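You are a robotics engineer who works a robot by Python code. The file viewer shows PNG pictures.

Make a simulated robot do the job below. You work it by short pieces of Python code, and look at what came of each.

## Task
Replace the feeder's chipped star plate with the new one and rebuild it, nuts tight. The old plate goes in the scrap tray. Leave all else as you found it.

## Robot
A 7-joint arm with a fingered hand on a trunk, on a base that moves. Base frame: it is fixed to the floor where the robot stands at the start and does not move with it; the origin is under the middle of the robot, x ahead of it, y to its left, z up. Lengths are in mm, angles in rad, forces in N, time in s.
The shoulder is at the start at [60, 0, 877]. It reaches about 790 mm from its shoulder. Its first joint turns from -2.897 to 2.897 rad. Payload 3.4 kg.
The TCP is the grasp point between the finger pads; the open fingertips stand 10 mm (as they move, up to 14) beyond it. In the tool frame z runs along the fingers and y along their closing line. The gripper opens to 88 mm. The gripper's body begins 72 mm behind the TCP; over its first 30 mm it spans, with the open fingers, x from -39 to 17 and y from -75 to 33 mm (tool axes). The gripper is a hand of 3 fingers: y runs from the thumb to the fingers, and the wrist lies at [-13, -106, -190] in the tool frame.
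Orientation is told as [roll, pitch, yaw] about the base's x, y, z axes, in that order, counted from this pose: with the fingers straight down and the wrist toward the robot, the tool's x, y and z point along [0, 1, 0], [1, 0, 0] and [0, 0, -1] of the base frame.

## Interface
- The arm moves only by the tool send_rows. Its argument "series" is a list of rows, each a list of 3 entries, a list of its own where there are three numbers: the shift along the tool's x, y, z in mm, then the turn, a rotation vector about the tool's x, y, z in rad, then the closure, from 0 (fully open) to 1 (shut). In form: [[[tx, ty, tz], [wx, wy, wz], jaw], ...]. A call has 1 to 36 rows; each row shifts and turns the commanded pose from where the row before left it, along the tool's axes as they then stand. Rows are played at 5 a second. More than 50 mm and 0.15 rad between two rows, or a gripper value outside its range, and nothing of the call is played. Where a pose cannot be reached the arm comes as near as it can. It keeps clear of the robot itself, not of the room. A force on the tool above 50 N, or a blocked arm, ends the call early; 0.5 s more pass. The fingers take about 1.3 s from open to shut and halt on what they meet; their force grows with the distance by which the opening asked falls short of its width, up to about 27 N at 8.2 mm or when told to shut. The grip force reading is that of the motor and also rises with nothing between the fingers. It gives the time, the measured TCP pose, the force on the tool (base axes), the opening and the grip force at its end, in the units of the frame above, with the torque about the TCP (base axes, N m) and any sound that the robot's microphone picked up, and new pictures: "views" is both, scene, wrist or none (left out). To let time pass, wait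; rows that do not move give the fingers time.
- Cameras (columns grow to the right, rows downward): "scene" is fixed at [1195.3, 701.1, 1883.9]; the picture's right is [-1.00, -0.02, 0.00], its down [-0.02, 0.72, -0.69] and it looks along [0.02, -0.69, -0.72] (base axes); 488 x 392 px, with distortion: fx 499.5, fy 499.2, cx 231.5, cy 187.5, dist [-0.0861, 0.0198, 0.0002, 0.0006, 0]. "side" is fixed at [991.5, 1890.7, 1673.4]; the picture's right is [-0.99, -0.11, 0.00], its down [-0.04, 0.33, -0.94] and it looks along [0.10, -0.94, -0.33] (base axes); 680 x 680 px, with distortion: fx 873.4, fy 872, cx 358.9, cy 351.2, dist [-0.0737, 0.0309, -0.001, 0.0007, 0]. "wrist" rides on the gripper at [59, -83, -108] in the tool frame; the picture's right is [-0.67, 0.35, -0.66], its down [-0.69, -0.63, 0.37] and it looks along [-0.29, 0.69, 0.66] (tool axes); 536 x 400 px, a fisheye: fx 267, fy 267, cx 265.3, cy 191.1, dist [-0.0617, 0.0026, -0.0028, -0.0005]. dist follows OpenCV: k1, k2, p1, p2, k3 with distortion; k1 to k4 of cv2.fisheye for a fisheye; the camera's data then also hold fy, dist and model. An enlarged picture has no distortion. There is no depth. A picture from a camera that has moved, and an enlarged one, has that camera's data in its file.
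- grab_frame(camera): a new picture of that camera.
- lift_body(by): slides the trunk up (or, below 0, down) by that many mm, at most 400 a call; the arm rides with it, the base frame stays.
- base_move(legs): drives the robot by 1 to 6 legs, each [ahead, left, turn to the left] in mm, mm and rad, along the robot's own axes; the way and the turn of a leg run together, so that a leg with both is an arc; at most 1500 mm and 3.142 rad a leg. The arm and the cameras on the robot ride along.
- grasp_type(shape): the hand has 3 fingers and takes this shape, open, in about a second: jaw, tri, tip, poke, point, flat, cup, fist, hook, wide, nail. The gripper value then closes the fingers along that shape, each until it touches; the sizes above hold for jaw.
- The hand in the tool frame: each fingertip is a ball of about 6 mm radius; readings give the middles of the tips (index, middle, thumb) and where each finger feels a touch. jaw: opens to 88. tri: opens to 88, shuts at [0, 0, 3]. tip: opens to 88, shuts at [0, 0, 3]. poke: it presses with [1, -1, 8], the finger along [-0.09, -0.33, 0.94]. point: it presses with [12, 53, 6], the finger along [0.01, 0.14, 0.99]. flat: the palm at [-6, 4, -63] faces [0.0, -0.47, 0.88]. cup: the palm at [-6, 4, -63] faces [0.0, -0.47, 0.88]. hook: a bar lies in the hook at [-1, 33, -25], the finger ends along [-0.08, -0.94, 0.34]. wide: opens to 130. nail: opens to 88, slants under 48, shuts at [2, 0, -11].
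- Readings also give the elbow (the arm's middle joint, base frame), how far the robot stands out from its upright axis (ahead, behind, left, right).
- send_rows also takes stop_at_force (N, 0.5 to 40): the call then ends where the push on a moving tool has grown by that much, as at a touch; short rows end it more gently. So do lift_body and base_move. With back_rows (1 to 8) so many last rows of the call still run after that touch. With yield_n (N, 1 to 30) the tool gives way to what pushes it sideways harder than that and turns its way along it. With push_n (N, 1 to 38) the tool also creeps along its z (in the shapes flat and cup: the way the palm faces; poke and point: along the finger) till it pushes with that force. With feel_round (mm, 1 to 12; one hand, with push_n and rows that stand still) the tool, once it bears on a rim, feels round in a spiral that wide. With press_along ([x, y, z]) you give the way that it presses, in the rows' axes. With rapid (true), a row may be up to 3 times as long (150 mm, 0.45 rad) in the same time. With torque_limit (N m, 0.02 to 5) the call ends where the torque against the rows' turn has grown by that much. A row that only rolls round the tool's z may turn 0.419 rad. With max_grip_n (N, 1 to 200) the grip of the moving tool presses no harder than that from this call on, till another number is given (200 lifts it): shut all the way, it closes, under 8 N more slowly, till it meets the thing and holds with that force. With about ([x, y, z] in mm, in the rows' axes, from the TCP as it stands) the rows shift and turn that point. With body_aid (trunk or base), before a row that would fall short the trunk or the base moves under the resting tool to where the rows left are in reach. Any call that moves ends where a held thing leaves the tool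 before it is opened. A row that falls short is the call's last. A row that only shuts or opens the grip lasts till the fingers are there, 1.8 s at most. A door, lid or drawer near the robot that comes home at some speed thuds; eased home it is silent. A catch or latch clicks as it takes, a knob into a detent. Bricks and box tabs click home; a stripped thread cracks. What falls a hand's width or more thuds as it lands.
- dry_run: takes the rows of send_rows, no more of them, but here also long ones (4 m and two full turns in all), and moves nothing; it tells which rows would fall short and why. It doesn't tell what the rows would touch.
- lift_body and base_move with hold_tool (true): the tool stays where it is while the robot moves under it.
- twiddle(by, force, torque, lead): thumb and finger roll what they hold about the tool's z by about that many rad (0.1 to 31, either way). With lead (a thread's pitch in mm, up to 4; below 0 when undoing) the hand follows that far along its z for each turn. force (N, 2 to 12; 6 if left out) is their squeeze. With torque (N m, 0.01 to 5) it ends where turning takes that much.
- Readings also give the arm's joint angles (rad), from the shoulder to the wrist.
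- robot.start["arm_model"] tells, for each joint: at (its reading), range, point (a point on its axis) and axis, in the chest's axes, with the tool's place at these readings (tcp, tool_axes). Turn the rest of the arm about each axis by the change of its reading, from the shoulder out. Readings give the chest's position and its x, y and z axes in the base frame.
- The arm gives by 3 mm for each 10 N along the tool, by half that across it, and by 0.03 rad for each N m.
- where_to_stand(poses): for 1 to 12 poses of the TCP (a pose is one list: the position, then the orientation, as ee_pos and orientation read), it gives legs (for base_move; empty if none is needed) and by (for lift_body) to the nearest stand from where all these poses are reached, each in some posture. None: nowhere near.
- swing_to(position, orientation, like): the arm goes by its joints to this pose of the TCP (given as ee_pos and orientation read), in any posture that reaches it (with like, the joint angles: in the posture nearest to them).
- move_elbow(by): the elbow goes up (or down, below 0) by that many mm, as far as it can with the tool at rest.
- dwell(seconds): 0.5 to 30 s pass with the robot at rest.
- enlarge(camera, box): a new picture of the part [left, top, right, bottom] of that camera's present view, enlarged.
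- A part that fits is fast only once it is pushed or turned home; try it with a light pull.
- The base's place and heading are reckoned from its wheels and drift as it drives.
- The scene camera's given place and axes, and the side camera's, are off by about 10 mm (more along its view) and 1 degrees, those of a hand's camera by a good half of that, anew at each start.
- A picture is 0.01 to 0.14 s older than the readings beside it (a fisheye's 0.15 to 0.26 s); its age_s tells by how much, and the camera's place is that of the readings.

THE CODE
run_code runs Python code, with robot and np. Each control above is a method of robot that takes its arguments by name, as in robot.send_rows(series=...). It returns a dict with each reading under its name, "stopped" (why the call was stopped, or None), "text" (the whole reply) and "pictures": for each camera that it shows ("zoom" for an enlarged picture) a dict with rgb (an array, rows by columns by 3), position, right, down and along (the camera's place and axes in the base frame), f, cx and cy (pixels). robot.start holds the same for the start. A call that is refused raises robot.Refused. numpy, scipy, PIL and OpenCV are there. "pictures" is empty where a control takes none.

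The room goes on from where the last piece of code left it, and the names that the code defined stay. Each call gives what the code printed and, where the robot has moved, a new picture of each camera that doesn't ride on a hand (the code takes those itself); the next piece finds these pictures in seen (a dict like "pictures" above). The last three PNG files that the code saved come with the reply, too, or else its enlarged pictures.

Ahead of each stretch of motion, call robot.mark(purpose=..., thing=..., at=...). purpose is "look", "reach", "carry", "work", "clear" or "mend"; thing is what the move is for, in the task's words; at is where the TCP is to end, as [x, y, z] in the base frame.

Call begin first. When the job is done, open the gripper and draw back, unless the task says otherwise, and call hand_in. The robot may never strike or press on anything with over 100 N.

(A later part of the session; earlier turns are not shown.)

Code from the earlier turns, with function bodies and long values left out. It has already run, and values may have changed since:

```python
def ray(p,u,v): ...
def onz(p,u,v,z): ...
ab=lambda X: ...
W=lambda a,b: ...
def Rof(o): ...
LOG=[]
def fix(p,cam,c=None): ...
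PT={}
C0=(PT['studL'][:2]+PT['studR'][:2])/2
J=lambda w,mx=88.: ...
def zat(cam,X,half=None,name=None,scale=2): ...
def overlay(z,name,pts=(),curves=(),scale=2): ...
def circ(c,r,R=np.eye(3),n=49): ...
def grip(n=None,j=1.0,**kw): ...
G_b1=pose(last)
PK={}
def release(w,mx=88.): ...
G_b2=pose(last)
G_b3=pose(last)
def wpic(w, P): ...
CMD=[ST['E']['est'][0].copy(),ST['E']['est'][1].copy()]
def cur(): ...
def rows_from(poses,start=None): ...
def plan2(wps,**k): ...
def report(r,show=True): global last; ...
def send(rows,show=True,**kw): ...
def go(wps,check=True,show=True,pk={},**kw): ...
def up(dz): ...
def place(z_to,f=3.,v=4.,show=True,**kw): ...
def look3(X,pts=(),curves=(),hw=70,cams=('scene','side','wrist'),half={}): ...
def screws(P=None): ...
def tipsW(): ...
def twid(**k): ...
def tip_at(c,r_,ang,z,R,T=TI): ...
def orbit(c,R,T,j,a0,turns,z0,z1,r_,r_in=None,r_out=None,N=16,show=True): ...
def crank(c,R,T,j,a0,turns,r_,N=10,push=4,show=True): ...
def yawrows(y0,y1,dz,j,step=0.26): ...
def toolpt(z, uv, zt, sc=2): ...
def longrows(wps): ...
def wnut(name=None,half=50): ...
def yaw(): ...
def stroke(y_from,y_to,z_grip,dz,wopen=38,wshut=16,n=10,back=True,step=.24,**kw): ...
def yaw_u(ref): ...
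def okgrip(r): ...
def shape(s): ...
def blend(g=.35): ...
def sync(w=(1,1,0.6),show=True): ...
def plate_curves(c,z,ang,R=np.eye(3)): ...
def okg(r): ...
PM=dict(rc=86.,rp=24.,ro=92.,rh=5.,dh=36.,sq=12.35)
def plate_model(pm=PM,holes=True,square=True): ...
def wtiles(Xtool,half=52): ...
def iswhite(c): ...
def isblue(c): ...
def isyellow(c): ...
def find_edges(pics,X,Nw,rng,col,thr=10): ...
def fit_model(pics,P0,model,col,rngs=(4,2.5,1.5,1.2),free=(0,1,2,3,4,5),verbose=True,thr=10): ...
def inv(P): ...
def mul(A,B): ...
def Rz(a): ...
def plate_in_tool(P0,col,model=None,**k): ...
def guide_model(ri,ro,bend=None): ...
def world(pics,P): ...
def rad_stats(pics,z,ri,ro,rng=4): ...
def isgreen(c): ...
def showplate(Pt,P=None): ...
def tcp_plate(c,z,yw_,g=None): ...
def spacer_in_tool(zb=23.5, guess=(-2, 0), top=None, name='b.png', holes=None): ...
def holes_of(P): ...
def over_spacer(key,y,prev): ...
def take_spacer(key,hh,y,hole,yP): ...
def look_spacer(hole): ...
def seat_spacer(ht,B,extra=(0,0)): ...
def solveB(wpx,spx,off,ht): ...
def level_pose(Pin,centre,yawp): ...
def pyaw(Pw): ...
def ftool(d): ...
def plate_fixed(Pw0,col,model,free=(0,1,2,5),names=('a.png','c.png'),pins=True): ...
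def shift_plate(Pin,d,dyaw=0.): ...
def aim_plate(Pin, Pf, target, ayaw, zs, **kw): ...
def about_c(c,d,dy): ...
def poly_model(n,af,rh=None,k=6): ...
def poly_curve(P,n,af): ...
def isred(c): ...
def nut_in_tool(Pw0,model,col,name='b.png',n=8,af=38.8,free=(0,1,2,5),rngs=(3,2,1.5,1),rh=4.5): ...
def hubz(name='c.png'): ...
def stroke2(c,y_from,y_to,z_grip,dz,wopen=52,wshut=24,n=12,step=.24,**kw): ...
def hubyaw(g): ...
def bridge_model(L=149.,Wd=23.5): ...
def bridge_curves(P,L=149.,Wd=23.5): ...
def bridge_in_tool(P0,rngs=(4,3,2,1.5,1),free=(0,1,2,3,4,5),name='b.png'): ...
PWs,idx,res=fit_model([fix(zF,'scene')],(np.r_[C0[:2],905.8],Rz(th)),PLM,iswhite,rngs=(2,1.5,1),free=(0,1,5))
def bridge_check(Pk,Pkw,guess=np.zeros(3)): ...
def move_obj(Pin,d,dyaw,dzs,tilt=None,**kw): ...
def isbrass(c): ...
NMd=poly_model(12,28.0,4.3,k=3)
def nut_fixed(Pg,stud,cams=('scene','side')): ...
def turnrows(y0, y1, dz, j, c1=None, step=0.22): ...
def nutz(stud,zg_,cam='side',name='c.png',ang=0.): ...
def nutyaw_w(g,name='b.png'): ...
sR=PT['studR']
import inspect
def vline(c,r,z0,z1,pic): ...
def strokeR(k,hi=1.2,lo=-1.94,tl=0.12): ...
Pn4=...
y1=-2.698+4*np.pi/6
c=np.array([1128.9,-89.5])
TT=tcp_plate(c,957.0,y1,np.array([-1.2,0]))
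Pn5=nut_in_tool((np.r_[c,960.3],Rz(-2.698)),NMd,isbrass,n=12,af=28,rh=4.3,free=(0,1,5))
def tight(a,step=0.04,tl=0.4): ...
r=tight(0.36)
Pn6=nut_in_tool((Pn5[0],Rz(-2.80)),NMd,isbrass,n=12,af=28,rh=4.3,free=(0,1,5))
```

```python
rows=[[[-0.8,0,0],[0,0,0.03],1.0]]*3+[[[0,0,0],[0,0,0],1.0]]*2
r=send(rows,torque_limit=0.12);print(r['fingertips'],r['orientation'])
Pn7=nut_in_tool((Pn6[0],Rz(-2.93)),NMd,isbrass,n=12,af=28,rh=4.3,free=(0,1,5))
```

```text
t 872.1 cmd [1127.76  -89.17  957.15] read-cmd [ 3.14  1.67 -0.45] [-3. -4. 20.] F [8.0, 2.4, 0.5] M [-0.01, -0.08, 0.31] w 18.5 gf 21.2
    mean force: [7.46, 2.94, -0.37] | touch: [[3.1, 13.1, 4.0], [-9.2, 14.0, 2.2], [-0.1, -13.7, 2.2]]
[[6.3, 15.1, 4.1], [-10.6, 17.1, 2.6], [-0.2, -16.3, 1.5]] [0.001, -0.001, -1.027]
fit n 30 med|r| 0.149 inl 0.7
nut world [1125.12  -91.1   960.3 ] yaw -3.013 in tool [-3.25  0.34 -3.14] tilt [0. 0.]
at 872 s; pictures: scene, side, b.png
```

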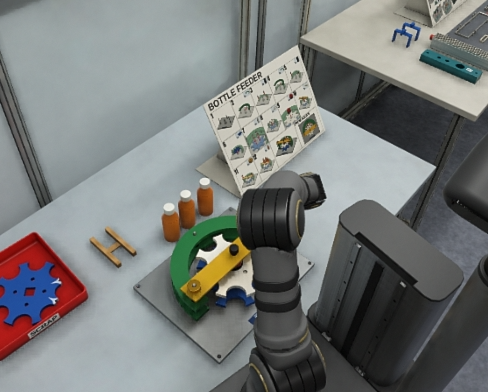

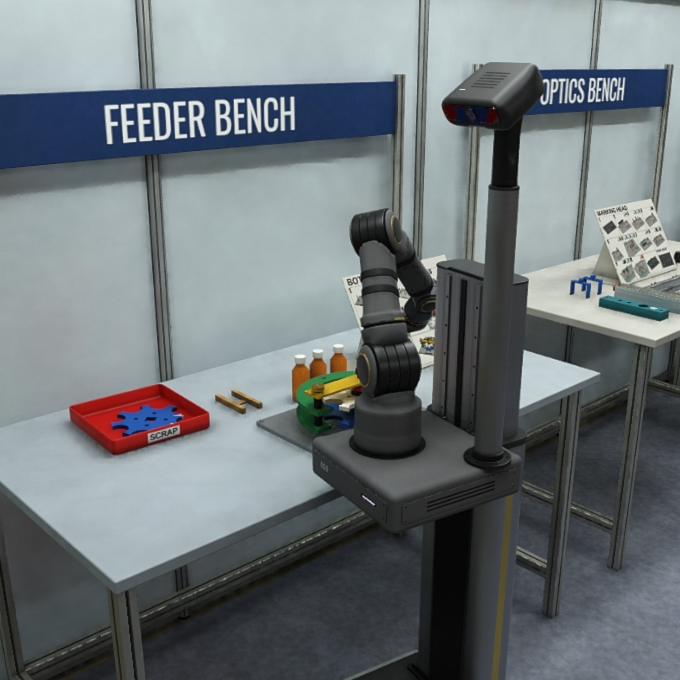

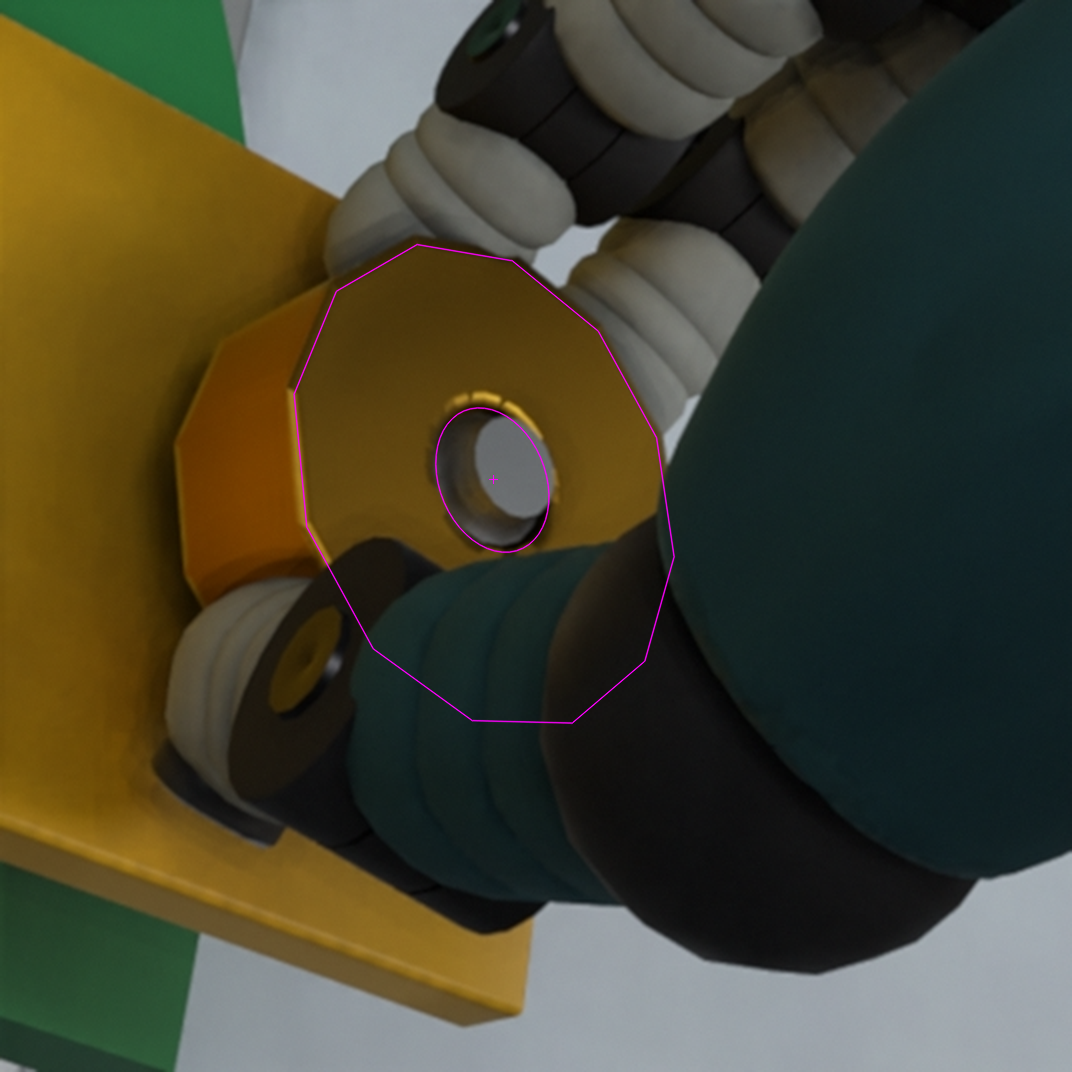

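```python
for L in LOG:
    if 735<L['time']<790 or L['time']>860:
        print(L['time'],L['ee_pos'],'yaw',L['orientation'][2],'F',L['ft_force'],'M',L['moment'],'w',L['gripper_width'],'gf',L['gripper_force'],L.get('touch'),L['stopped'])
g=robot.grab_frame(camera='wrist');print({k:v for k,v in g.items() if k not in('pictures',)})
```

```text
735.2 [1296.8, 110.8, 961.4] yaw 2.851 F [1.1, 0.4, 0.2] M [0.0, 0.0, -0.03] w 41.8 gf 0.2 None None
739.5 [1294.5, 109.4, 960.7] yaw -0.3 F [-1.4, -3.5, -0.3] M [0.0, 0.03, 0.01] w 21.9 gf 9.8 [[4.8, 13.2, 3.7], [-7.6, 11.6, 3.0], [0.3, -14.2, 2.3]] None
743.5 [1295.6, 111.2, 960.8] yaw 2.848 F [0.2, -0.3, 0.6] M [0.03, -0.01, 0.01] w 39.9 gf 0.1 None None
747.9 [1294.7, 111.1, 960.7] yaw -0.3 F [-1.5, -3.0, 0.1] M [0.05, -0.02, 0.03] w 20.7 gf 10.1 [[4.1, 13.7, 4.0], [-7.2, 11.3, 3.3], [-0.4, -15.2, 2.0]] None
751.8 [1295.4, 110.5, 959.5] yaw 2.848 F [-0.4, -0.3, -0.1] M [0.01, 0.0, 0.01] w 40.9 gf 0.0 None None
756.1 [1294.7, 110.3, 959.9] yaw -0.303 F [-3.0, -0.9, 0.1] M [-0.06, 0.0, 0.08] w 23.8 gf 11.0 [[3.9, 14.7, 3.1], [-6.9, 11.5, 2.5], [-0.2, -13.4, 1.8]] None
759.9 [1295.2, 110.0, 960.0] yaw 2.847 F [-0.3, -0.5, 0.2] M [0.02, -0.03, -0.01] w 41.8 gf 0.1 None None
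764.1 [1295.2, 110.7, 962.1] yaw -0.299 F [-3.9, 1.7, -0.1] M [0.03, 0.02, 0.05] w 22.2 gf 10.6 [[4.7, 13.6, 2.7], [-6.6, 11.2, 2.8], [0.1, -13.9, 2.4]] None
768.1 [1293.9, 110.3, 959.5] yaw 2.852 F [-0.9, -0.7, -0.2] M [0.03, 0.01, 0.01] w 42.1 gf 0.0 None None
773.1 [1295.3, 109.9, 958.9] yaw -0.263 F [-2.8, 0.8, -0.2] M [0.02, 0.01, 0.12] w 24.2 gf 10.8 [[4.0, 14.4, 3.3], [-8.4, 12.1, 1.8], [0.2, -14.1, 1.8]] stopped in row 18: the torque grew by the amount asked; the commanded pose is now the measured one
775.7 [1295.3, 110.4, 958.4] yaw 0.782 F [0.2, 1.0, 0.6] M [-0.02, -0.03, 0.02] w 40.0 gf 0.1 None None
777.1 [1293.5, 110.6, 958.2] yaw 0.779 F [0.8, 0.5, -0.7] M [0.01, -0.01, 0.01] w 23.5 gf 16.1 [[4.4, 13.7, 2.4], [-6.9, 10.8, 2.4], [0.6, -14.2, 2.1]] None
778.6 [1295.5, 111.9, 959.3] yaw 0.587 F [-1.5, 2.9, 0.6] M [0.01, 0.01, 0.17] w 19.1 gf 20.5 [[5.2, 11.6, 2.5], [-7.1, 11.7, 3.2], [-1.8, -15.8, 2.6]] None
779.9 [1295.6, 112.2, 959.3] yaw 0.431 F [-1.2, 1.3, 0.6] M [0.02, -0.02, 0.32] w 18.2 gf 24.4 [[3.5, 13.0, 3.5], [-8.1, 12.3, 3.0], [-0.6, -14.8, 2.0]] None
781.4 [1295.6, 112.4, 959.5] yaw 0.275 F [0.9, 1.4, 0.7] M [0.04, 0.01, 0.38] w 18.4 gf 24.0 [[2.4, 13.6, 3.2], [-8.8, 12.4, 3.2], [-1.3, -14.3, 2.4]] None
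783.3 [1303.3, 116.2, 958.7] yaw 0.178 F [11.8, 5.0, -1.8] M [0.0, -0.01, 0.08] w 8.6 gf 24.2 [[2.1, 7.2, 0.3], [-8.7, 4.9, 2.5], None] stopped in row 5: the held thing left the tool; the commanded pose is now the measured one
784.9 [1306.8, 119.8, 959.2] yaw 0.216 F [20.7, 12.5, 1.3] M [-0.02, 0.03, -0.12] w 30.5 gf 0.0 [None, None, [4.6, -3.1, 0.3]] None
786.4 [1308.0, 121.1, 960.9] yaw 0.212 F [3.6, 6.2, -1.2] M [0.0, -0.02, -0.03] w 11.0 gf 5.7 [None, None, [2.9, -2.4, 0.8]] None
787.5 [1304.7, 117.4, 986.6] yaw 0.214 F [-0.2, -0.3, 0.1] M [0.03, 0.01, 0.03] w 14.9 gf 0.0 None None
861.1 [1127.7, -89.5, 958.2] yaw -1.815 F [0.2, -2.7, 0.6] M [-0.01, 0.0, 0.13] w 19.9 gf 9.7 [[4.5, 14.1, 3.7], [-7.7, 12.2, 3.6], [1.0, -13.7, 2.4]] stopped in row 16: the torque grew by the amount asked; the commanded pose is now the measured one
862.8 [1128.2, -89.2, 958.3] yaw -1.807 F [-0.4, -0.2, 0.4] M [-0.02, 0.02, -0.02] w 41.4 gf 0.0 None None
865.7 [1129.9, -88.3, 957.6] yaw -0.594 F [0.4, 0.7, 0.8] M [0.01, 0.02, -0.02] w 41.9 gf 0.2 None None
867.1 [1130.3, -88.6, 957.6] yaw -0.594 F [1.3, 0.7, 0.8] M [-0.01, -0.04, 0.0] w 21.6 gf 18.3 [[3.0, 13.4, 3.1], [-8.0, 12.1, 3.3], [-1.1, -13.3, 1.9]] None
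870.7 [1131.8, -86.8, 956.6] yaw -0.942 F [4.4, 0.3, 0.0] M [0.0, -0.03, 0.33] w 18.5 gf 20.6 [[3.1, 12.9, 3.6], [-8.9, 14.0, 3.3], [-2.3, -14.1, 1.7]] None
872.1 [1130.9, -87.5, 956.7] yaw -1.027 F [8.0, 2.4, 0.5] M [-0.01, -0.08, 0.31] w 18.5 gf 21.2 [[3.1, 13.1, 4.0], [-9.2, 14.0, 2.2], [-0.1, -13.7, 2.2]] None
{'stopped': None, 'text': 'taken', 'taken': ''}
at 872 s; pictures: none, as the robot has not moved
```

```python
rows=[[[0.1,0,0],[0,0,0.027],1.0]]*3+[[[0,0,0],[0,0,0],1.0]]*2
r=send(rows,torque_limit=0.1);print(r['fingertips'],r['orientation'])
Pn8=nut_in_tool((Pn7[0],Rz(-3.08)),NMd,isbrass,n=12,af=28,rh=4.3,free=(0,1,5))
```

```text
t 873.9 cmd [1128.02  -89.03  957.15] read-cmd [ 2.48  1.33 -0.35] [-1. -3. 21.] F [6.2, 1.9, -0.2] M [-0.04, -0.07, 0.34] w 18.1 gf 20.8
    mean force: [6.62, 1.96, -0.11] | touch: [[5.4, 12.6, 3.6], [-6.8, 14.0, 3.3], [-1.1, -13.9, 2.1]]
[[5.8, 15.1, 3.6], [-10.6, 17.1, 2.6], [-0.6, -17.2, 1.7]] [0.001, 0.002, -1.107]
fit n 33 med|r| 0.189 inl 0.79
nut world [1125.65  -90.69  960.3 ] yaw -3.011 in tool [-2.86  0.47 -3.14] tilt [0. 0.]
at 874 s; pictures: scene, side, b.png
```

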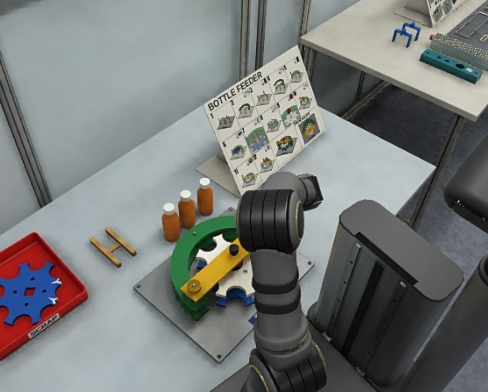

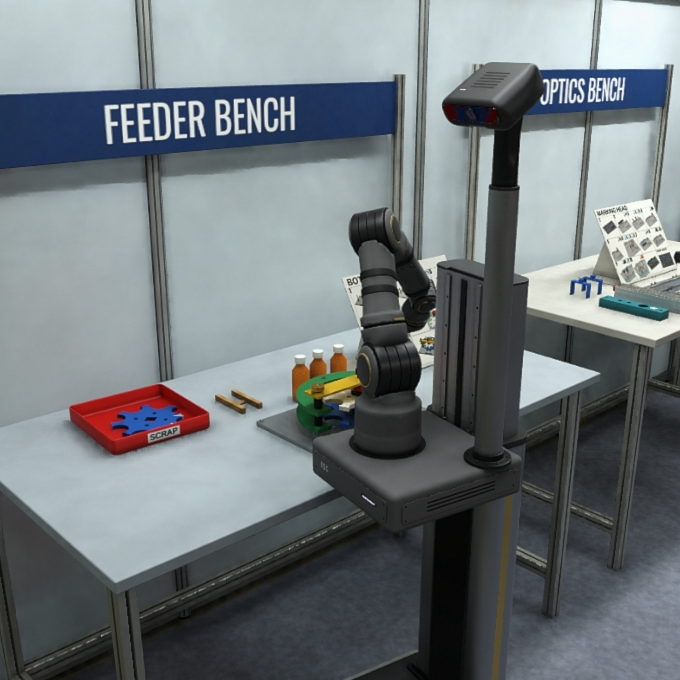

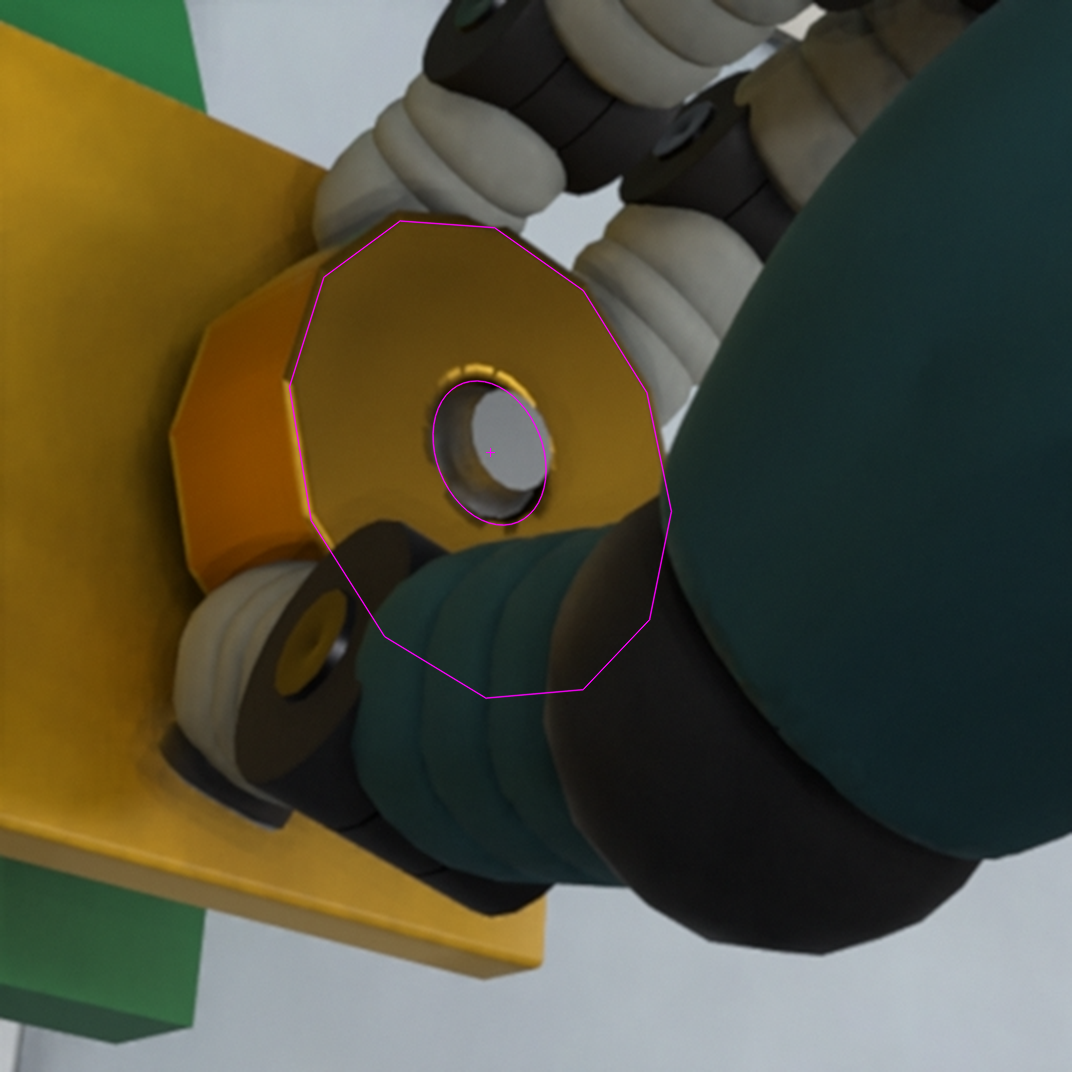

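```python
for L in LOG:
    if L['time']<420 and abs(L['moment'][2])>0.12:
        print(L['time'],L['ee_pos'],'yaw',L['orientation'][2],'F',L['ft_force'],'M',L['moment'],'w',L['gripper_width'],'gf',L['gripper_force'],L['stopped'])
print(PK,G_b1,G_b2,G_b3)
```

```text
174.8 [1128.8, -94.4, 954.9] yaw -2.924 F [-1.2, -10.2, 0.4] M [-0.02, 0.06, 0.15] w 21.7 gf 20.8 None
297.7 [1210.9, 8.5, 928.1] yaw -0.249 F [-1.1, -2.2, 1.4] M [-0.02, -0.02, -0.13] w 33.0 gf 13.8 None
298.4 [1211.0, 8.2, 928.4] yaw -0.2 F [-0.9, -2.7, 0.1] M [-0.03, -0.04, -0.19] w 33.0 gf 14.1 None
299.1 [1211.2, 8.2, 928.2] yaw -0.159 F [-0.4, -1.9, 0.7] M [-0.01, -0.01, -0.29] w 33.0 gf 14.3 None
299.7 [1211.5, 8.2, 928.1] yaw -0.105 F [-0.6, -1.9, 1.1] M [-0.03, -0.01, -0.24] w 33.0 gf 13.3 None
300.4 [1211.3, 8.8, 928.0] yaw -0.051 F [1.4, -0.4, 2.0] M [-0.05, -0.02, -0.29] w 33.3 gf 14.0 None
301.0 [1211.3, 9.1, 928.0] yaw -0.002 F [1.6, 0.8, 1.9] M [0.0, -0.05, -0.23] w 33.3 gf 13.5 None
301.6 [1211.9, 9.6, 929.0] yaw 0.045 F [0.2, 1.5, 0.6] M [0.07, -0.09, -0.13] w 33.3 gf 13.4 None
{'b1': (array([1382.7, -128.8,  935.7]), array([[ 0.58,  0.82, -0.  ],
       [ 0.82, -0.58, -0.01],
       [-0.01,  0.  , -1.  ]])), 'b2': (array([1342.7, -174.1,  935.1]), array([[ 0.58,  0.82,  0.  ],
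       [ 0.82, -0.58,  0.  ],
       [ 0.  ,  0.  , -1.  ]])), 'b3': (array([1299.3, -224.1,  936.2]), array([[ 0.84,  0.54, -0.  ],
       [ 0.54, -0.84,  0.  ],
       [-0.  , -0.  , -1.  ]])), 'nL': (array([1480.82,   83.25,  833.88]), array([[ 0.52,  0.85, -0.  ],
       [ 0.85, -0.52, -0.  ],
       [ 0.  , -0.  , -1.  ]])), 'nR': (array([1517.36,  126.99,  832.51]), array([[ 0.52,  0.85, -0.  ],
       [ 0.85, -0.52, -0.  ],
       [ 0.  , -0.  , -1.  ]])), 'br': (array([1573.97,  366.36,  847.6 ]), array([[-0.43,  0.9 , -0.  ],
       [ 0.9 ,  0.43, -0.  ],
       [ 0.  ,  0.  , -1.  ]])), 'br_read': (array([1571.51,  367.37,  848.5 ]), array([[-0.44,  0.9 ,  0.  ],
       [ 0.9 ,  0.44,  0.  ],
       [-0.  ,  0.  , -1.  ]])), 'hub': (array([1429.41,  134.01,  841.81]), array([[ 0.2 ,  0.98,  0.  ],
       [ 0.98, -0.2 , -0.  ],
       [ 0.  , -0.  , -1.  ]])), 'hub_read': (array([1428.9,  132.7,  841.8]), array([[ 0.2 ,  0.98,  0.  ],
       [ 0.98, -0.2 , -0.  ],
       [ 0.  ,  0.  , -1.  ]])), 'white': (array([1427.21,  197.07,  846.5 ]), array([[-0.09,  1.  , -0.  ],
       [ 1.  ,  0.09,  0.  ],
       [-0.  ,  0.  , -1.  ]])), 'white_in': (array([-62.08,   1.12, -11.66]), array([[-0.69,  0.72, -0.  ],
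       [ 0.72,  0.69,  0.  ],
       [ 0.  , -0.  , -1.  ]]))} (array([1295.3,   20.4,  947.1]), array([[ 0.29,  0.96,  0.  ],
       [ 0.96, -0.29,  0.  ],
       [ 0.  ,  0.  , -1.  ]])) (array([1275.3,  -41.5,  948. ]), array([[ 0.44,  0.9 , -0.  ],
       [ 0.9 , -0.44,  0.  ],
       [ 0.  , -0.  , -1.  ]])) (array([1222.4,  -72.6,  948.1]), array([[ 0.91,  0.41,  0.  ],
       [ 0.41, -0.91,  0.  ],
       [ 0.  , -0.  , -1.  ]]))
at 874 s; pictures: none, as the robot has not moved
```

```python
caps={k:np.r_[PK[k][0][:2],940.5] for k in('b1','b2','b3')}
mid=caps['b2']
for cam,nm,hf in(('scene','a.png',41),('side','c.png',45)):
    z=zat(cam,mid+[0,0,-40],half=hf)
    overlay(z,nm,list(caps.values()),[circ(c,14) for c in caps.values()]+[circ(c-[0,0,119],22) for c in caps.values()],scale=2 if cam=='scene' else 1)
print(PWs,pyaw(PWs)); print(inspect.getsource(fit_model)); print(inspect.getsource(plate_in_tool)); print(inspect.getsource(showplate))
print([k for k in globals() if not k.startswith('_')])
```

```text
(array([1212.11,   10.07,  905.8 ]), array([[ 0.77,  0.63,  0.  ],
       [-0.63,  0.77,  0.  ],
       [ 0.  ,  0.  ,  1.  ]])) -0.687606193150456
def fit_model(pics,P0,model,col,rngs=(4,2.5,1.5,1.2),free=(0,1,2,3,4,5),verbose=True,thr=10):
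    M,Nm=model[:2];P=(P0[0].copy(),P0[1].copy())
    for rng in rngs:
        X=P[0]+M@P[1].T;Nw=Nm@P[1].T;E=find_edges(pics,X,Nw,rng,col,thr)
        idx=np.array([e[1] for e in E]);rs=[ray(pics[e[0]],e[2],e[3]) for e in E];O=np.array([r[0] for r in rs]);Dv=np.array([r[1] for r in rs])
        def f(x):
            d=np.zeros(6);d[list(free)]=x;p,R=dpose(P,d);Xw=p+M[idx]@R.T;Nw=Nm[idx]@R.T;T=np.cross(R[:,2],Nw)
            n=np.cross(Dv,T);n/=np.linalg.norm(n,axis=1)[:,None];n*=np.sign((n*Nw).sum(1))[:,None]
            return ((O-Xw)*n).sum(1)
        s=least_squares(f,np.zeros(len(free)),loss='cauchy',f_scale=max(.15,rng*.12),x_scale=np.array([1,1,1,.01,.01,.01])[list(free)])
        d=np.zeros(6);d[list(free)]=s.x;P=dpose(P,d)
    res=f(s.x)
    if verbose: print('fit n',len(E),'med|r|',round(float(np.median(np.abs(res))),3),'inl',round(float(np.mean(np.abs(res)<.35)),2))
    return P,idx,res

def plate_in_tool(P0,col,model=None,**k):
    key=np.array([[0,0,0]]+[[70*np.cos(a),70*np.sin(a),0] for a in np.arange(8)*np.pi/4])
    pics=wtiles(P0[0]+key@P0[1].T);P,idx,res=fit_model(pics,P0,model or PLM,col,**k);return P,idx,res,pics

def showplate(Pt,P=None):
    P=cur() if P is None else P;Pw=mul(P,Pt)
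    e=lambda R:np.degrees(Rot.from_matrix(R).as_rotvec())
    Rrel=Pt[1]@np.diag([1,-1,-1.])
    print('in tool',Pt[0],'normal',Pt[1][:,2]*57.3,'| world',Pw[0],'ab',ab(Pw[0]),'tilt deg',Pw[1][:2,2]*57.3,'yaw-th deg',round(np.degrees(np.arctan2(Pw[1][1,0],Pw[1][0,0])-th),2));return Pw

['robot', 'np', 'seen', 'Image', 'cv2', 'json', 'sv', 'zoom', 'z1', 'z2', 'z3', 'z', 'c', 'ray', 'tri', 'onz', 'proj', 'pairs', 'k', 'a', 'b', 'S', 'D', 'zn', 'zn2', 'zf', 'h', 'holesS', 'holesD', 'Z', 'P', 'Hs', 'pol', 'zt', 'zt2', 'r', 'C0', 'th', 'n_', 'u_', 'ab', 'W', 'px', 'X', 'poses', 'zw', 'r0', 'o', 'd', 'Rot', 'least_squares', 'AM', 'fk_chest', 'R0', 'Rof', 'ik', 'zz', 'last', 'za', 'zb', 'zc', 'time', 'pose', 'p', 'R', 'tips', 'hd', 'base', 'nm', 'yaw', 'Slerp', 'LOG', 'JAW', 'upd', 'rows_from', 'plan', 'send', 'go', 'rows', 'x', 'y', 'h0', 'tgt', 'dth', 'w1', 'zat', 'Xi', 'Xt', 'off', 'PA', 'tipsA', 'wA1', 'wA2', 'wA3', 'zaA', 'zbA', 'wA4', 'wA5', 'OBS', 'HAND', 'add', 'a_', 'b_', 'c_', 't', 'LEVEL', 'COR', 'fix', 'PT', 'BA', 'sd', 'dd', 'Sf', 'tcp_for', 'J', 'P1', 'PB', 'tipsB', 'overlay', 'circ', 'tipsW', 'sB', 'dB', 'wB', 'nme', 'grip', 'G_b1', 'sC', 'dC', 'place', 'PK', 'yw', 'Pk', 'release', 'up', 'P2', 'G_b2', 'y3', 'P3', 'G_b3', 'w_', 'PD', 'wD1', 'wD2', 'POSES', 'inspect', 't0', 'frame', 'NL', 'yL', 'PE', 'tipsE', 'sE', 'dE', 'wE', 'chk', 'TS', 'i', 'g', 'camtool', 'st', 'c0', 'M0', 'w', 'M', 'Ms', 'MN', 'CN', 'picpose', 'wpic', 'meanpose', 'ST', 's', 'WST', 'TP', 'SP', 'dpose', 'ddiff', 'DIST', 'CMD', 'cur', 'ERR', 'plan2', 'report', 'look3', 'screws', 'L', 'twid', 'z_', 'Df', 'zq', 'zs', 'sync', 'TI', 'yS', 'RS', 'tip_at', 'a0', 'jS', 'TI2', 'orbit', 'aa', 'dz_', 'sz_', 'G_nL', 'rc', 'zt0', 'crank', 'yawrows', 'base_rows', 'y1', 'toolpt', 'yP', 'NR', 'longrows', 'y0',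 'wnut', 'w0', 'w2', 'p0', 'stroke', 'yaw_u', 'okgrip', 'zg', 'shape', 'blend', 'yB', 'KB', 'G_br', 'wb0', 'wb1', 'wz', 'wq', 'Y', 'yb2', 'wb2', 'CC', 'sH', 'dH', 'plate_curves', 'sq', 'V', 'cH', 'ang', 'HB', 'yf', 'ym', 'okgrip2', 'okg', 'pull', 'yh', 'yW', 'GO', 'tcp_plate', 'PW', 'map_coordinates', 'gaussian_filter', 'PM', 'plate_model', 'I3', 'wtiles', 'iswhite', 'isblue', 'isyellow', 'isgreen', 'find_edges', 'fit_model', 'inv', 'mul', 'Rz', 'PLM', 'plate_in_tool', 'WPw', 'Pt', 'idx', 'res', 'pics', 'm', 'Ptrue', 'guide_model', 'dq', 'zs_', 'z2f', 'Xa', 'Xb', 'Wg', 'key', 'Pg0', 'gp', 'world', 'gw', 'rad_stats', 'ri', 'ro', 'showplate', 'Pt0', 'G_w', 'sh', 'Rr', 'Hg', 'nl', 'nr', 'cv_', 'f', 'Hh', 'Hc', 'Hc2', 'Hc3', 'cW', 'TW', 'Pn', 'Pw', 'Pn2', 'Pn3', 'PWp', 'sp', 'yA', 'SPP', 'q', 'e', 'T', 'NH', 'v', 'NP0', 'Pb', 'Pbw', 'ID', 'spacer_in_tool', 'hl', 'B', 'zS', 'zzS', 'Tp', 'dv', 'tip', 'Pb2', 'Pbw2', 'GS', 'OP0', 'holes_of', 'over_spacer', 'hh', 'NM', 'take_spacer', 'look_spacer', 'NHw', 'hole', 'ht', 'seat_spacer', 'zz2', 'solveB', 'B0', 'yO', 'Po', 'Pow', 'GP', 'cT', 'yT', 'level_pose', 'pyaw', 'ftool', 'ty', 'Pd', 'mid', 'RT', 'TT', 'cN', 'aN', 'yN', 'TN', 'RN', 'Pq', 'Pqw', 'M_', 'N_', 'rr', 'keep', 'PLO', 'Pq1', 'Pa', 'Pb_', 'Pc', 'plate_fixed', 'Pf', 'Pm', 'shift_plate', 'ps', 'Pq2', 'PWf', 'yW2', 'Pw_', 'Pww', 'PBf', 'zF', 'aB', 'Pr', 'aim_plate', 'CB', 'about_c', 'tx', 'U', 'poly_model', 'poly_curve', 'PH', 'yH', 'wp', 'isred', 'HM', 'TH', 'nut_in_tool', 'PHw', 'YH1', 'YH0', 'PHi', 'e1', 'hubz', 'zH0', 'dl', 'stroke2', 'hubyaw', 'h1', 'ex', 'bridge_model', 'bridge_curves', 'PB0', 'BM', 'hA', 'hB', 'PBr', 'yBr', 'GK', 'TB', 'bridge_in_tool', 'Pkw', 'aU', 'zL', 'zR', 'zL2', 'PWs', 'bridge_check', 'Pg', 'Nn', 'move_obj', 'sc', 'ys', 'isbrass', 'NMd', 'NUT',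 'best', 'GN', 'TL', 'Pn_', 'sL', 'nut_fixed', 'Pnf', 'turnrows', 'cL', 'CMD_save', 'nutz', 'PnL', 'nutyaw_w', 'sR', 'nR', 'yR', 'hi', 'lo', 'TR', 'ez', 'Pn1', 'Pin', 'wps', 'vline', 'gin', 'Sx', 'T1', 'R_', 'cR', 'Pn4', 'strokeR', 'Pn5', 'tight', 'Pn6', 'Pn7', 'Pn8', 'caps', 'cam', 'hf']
at 874 s; pictures: a.png, c.png
```

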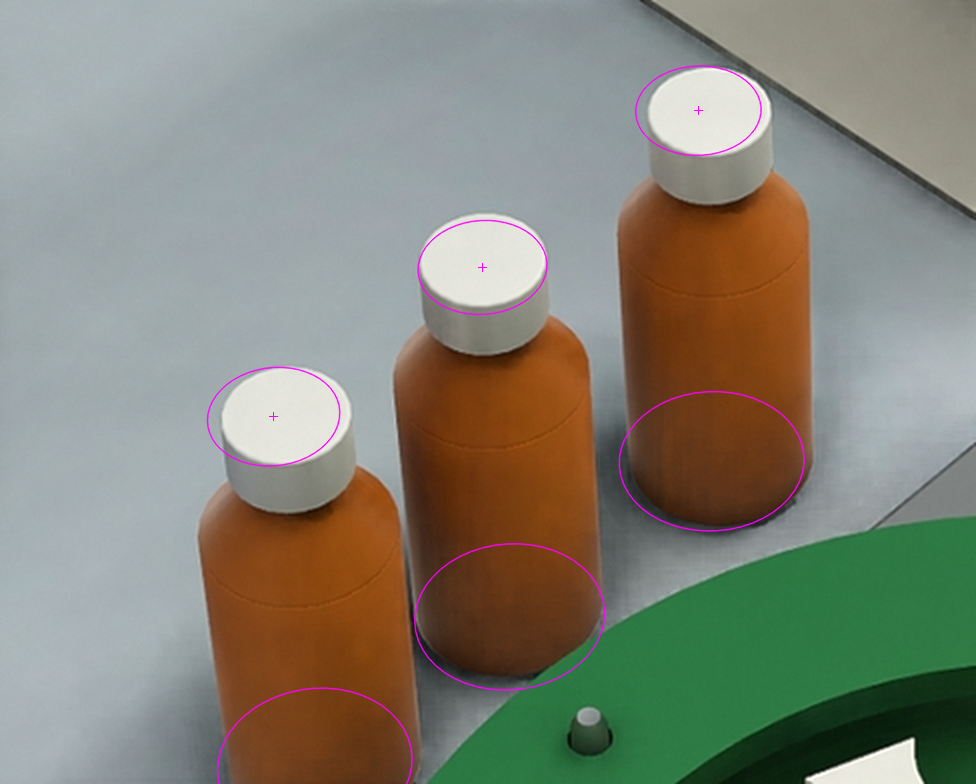

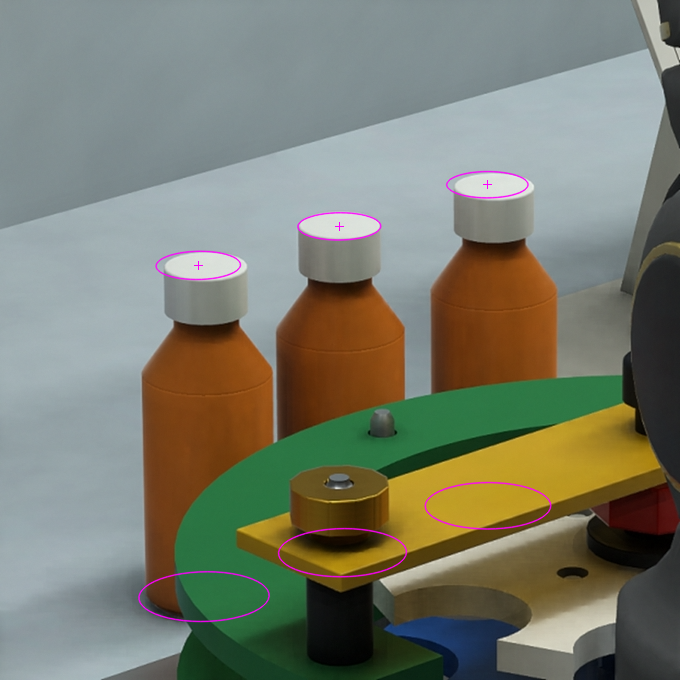

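```python
zsn=zat('scene',caps['b2']+[0,0,-40],half=41);zsd=zat('side',caps['b2']+[0,0,-40],half=45)
fs,fd=fix(zsn,'scene'),fix(zsd,'side')
pxs={'b1':((286.5,413),(205.5,266)),'b2':((483.5,261),(339.5,226)),'b3':((710,110.5),(494,185.5))}
CAP={}
for k,(a,b) in pxs.items():
    ua,va=(a[0]+.5)/2-.5,(a[1]+.5)/2-.5
    o1,d1=ray(fs,ua,va);o2,d2=ray(fd,*b)
    A=np.eye(3)*2-np.outer(d1,d1)/(d1@d1)-np.outer(d2,d2)/(d2@d2);bb=(np.eye(3)-np.outer(d1,d1)/(d1@d1))@o1+(np.eye(3)-np.outer(d2,d2)/(d2@d2))@o2
    X=np.linalg.solve(A,bb);CAP[k]=onz(fs,ua,va,940.7)
    print(k,X,CAP[k],onz(fd,*b,940.7))
print(PM if isinstance(PM,dict) else type(PM))
for k in('b1','b2','b3'):
    a_,b_=ab(PT[k])[:2];print(k,PT[k],'r',np.hypot(a_,b_),'ang',np.degrees(np.arctan2(a_,b_)))
for L in LOG:
    if L['time']<114: print(L['time'],L['ee_pos'],'yaw',L['orientation'][2],'F',L['ft_force'],'w',L['gripper_width'],'gf',L['gripper_force'],L['joint angles'],L['stopped'])
```

```text
b1 [1380.28 -130.49  939.6 ] [1379.94 -129.55  940.7 ] [1379.85 -127.45  940.7 ]
b2 [1342.8  -176.64  939.54] [1342.52 -175.59  940.7 ] [1342.35 -173.35  940.7 ]
b3 [1296.76 -224.5   939.99] [1296.57 -223.83  940.7 ] [1296.58 -222.41  940.7 ]
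{'rc': 86.0, 'rp': 24.0, 'ro': 92.0, 'rh': 5.0, 'dh': 36.0, 'sq': 12.35}
b1 [1295.87   19.23  952.26] r 84.4235962784724 ang 45.5840874172637
b2 [1276.34  -43.06  952.18] r 84.0274227745515 ang -0.014838004952460954
b3 [1219.43  -71.54  952.25] r 82.7128245555034 ang -44.87773132363523
7.7 [1174.2, 313.2, 1195.7] yaw 0.005 F [0.3, 0.2, -0.3] w 87.5 gf 0.0 [-0.063, -0.19, -0.103, 1.67, 0.009, 1.014, -0.047] None
10.9 [1274.8, 27.8, 1101.1] yaw -0.303 F [0.0, 0.4, 0.4] w 87.5 gf 0.1 [0.387, 0.565, -0.361, 1.058, 0.476, 0.963, -0.489] None
18.4 [1275.9, 25.0, 1099.9] yaw -0.307 F [0.1, 0.7, 0.0] w 87.5 gf 0.1 [1.302, 0.199, -0.895, 1.627, 0.778, 1.119, -1.246] None
20.6 [1276.7, 25.6, 1099.9] yaw -0.305 F [0.1, 0.0, 0.6] w 87.5 gf 0.1 [1.187, -0.188, -0.808, 1.915, 0.473, 1.04, -1.189] None
23.2 [1298.1, 19.8, 971.6] yaw -0.307 F [-0.4, 0.7, -0.8] w 44.1 gf 0.1 [1.164, 0.106, -0.887, 2.133, 0.932, 0.815, -1.66] None
24.0 [1295.1, 20.0, 947.4] yaw -0.297 F [0.3, -0.7, 0.0] w 44.1 gf 0.1 [1.204, 0.185, -0.867, 2.157, 1.054, 0.819, -1.791] None
25.6 [1295.3, 20.4, 947.1] yaw -0.297 F [0.2, 0.1, -0.4] w 22.3 gf 10.1 [1.204, 0.183, -0.866, 2.161, 1.054, 0.815, -1.792] None
27.3 [1296.2, 20.9, 978.1] yaw -0.297 F [-0.2, -1.1, -1.5] w 19.8 gf 13.3 [1.155, 0.079, -0.89, 2.129, 0.892, 0.822, -1.628] None
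29.9 [1383.7, -128.1, 946.4] yaw -0.616 F [-0.7, 0.0, -1.9] w 19.8 gf 13.9 [1.393, 0.7, -0.688, 1.48, 1.157, 0.794, -1.271] None
32.3 [1382.7, -128.8, 935.7] yaw -0.616 F [0.9, -0.6, -0.6] w 20.3 gf 14.4 [1.407, 0.714, -0.667, 1.492, 1.182, 0.775, -1.302] stopped in row 9: the force on the tool changed by as much as was asked; the commanded pose now lies on the row's line, as far along as the tool got
33.7 [1382.4, -129.1, 936.0] yaw -0.616 F [-0.4, -0.2, -0.8] w 41.7 gf 0.1 [1.408, 0.714, -0.667, 1.492, 1.182, 0.775, -1.302] None
35.7 [1275.2, -41.4, 948.2] yaw -0.455 F [-0.9, -0.2, -0.3] w 41.7 gf 0.0 [1.44, 0.333, -0.735, 1.981, 1.115, 0.838, -1.717] None
37.4 [1275.3, -41.5, 948.0] yaw -0.455 F [0.8, -1.0, -0.8] w 20.7 gf 9.6 [1.44, 0.333, -0.733, 1.983, 1.115, 0.838, -1.719] None
40.4 [1343.6, -175.0, 941.7] yaw -0.618 F [0.1, -0.1, -1.4] w 21.2 gf 13.8 [1.581, 0.824, -0.654, 1.286, 1.178, 0.902, -1.304] None
42.1 [1342.7, -174.1, 935.1] yaw -0.616 F [-0.2, 0.1, 0.1] w 21.2 gf 14.1 [1.587, 0.831, -0.646, 1.29, 1.187, 0.892, -1.314] stopped in row 6: the force on the tool changed by as much as was asked; the commanded pose now lies on the row's line, as far along as the tool got
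43.4 [1342.3, -174.1, 935.3] yaw -0.619 F [0.0, -0.4, 0.5] w 40.8 gf 0.1 [1.587, 0.831, -0.646, 1.29, 1.187, 0.892, -1.316] None
45.7 [1222.2, -72.9, 947.8] yaw -1.148 F [0.1, 0.1, 0.4] w 41.1 gf 0.1 [1.274, 0.265, -0.899, 2.094, 1.021, 0.415, -1.108] None
47.3 [1222.4, -72.6, 948.1] yaw -1.148 F [-0.3, 0.7, 0.0] w 20.1 gf 9.6 [1.271, 0.264, -0.899, 2.096, 1.018, 0.414, -1.105] None
50.6 [1299.0, -224.0, 941.0] yaw -1.004 F [-0.1, -0.2, -2.1] w 19.7 gf 13.6 [1.609, 0.904, -0.737, 1.187, 1.112, 0.78, -0.916] None
52.4 [1299.3, -224.1, 936.2] yaw -1.004 F [0.3, -0.1, 0.8] w 19.4 gf 14.0 [1.614, 0.913, -0.728, 1.185, 1.117, 0.771, -0.923] stopped in row 6: the force on the tool changed by as much as was asked; the commanded pose now lies on the row's line, as far along as the tool got
53.8 [1299.3, -224.1, 936.1] yaw -1.004 F [-0.6, -0.2, -0.9] w 43.5 gf 0.0 [1.614, 0.915, -0.728, 1.185, 1.117, 0.771, -0.923] None
57.3 [1294.6, 110.9, 991.8] yaw -0.299 F [-0.3, 0.5, 0.0] w 43.8 gf 0.1 [1.192, -0.394, -0.663, 2.436, 0.424, 0.632, -1.175] None
58.2 [1294.4, 111.0, 991.6] yaw -0.299 F [-0.4, -0.3, -0.1] w 82.9 gf 0.0 [1.192, -0.394, -0.663, 2.436, 0.424, 0.632, -1.175] None
59.4 [1296.6, 110.6, 959.6] yaw -0.299 F [-0.6, 0.2, 0.8] w 41.9 gf 0.1 [1.084, -0.321, -0.798, 2.484, 0.548, 0.538, -1.337] None
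60.1 [1295.8, 109.3, 956.4] yaw -0.299 F [-0.3, 0.7, -0.4] w 35.5 gf 0.1 [1.073, -0.314, -0.812, 2.485, 0.56, 0.531, -1.354] None
at 874 s; pictures: 1492_zoom.png, 1493_zoom.png
```

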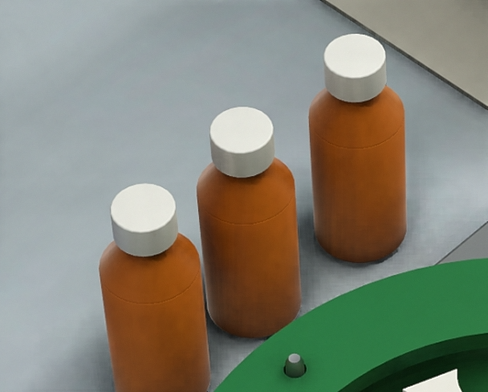

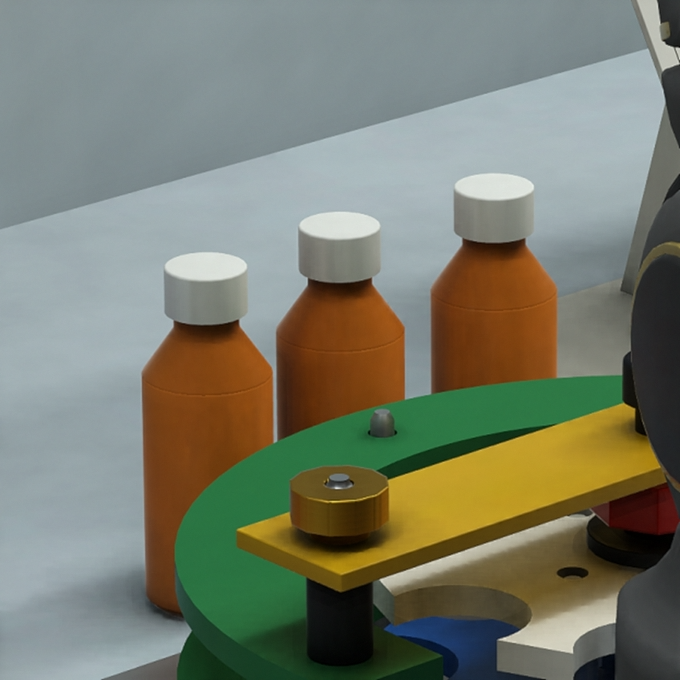

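```python
for k in CAP: CAP[k]=CAP[k]+[0.1,-0.4,-0.4]
robot.mark(purpose='clear',thing='right brass nut',at=[1129.5,-88.5,990.])
r=release(42)
sync()
yb=-1.1;GB=np.array([-1.5,0.])
H3=tcp_plate(CAP['b3'],960.,yb,GB)
robot.mark(purpose='reach',thing='third bottle',at=[float(x) for x in tcp_plate(CAP['b3'],935.5,yb,GB)])
p=CMD[0].copy()
r=go([(p+[0,0,38],yb,J(44)),(np.r_[p[:2]*.5+H3[:2]*.5,1002],yb,J(44)),(H3+[0,0,30],yb,J(44)),(H3,yb,J(44))])
print(r['joint angles']);sync()
z=zat('wrist',CAP['b3'],half=50);z=wpic(z,cur());overlay(z,'b.png',[CAP['b3']],[circ(CAP['b3'],14)])
z=zat('scene',np.r_[W(0,50)[:2],906],half=50);overlay(z,'a.png',[],plate_curves(PWs[0][:2],PWs[0][2],pyaw(PWs))+[circ(np.r_[C0[:2],905.5],109)])
```

```text
sync [ 4.48  0.93  1.25  0.17 -7.15 30.13] [ 3.05  1.76 -0.    0.99 -6.5  30.58]
t 878.6 cmd [1298.01 -223.55  960.  ] read-cmd [-3.61 -4.25 -1.9 ] [ -4.   1. -23.] F [0.8, 0.1, -0.4] M [-0.01, 0.0, 0.0] w 43.3 gf 0.0
[1.585, 0.939, -0.738, 1.234, -2.019, -0.672, 2.306]
sync [ -3.61  -4.25  -1.9   -4.02   1.36 -23.  ] [ -4.68  -2.96  -1.74  -2.76   5.1  -20.71]
at 879 s; pictures: scene, side, b.png, a.png
```

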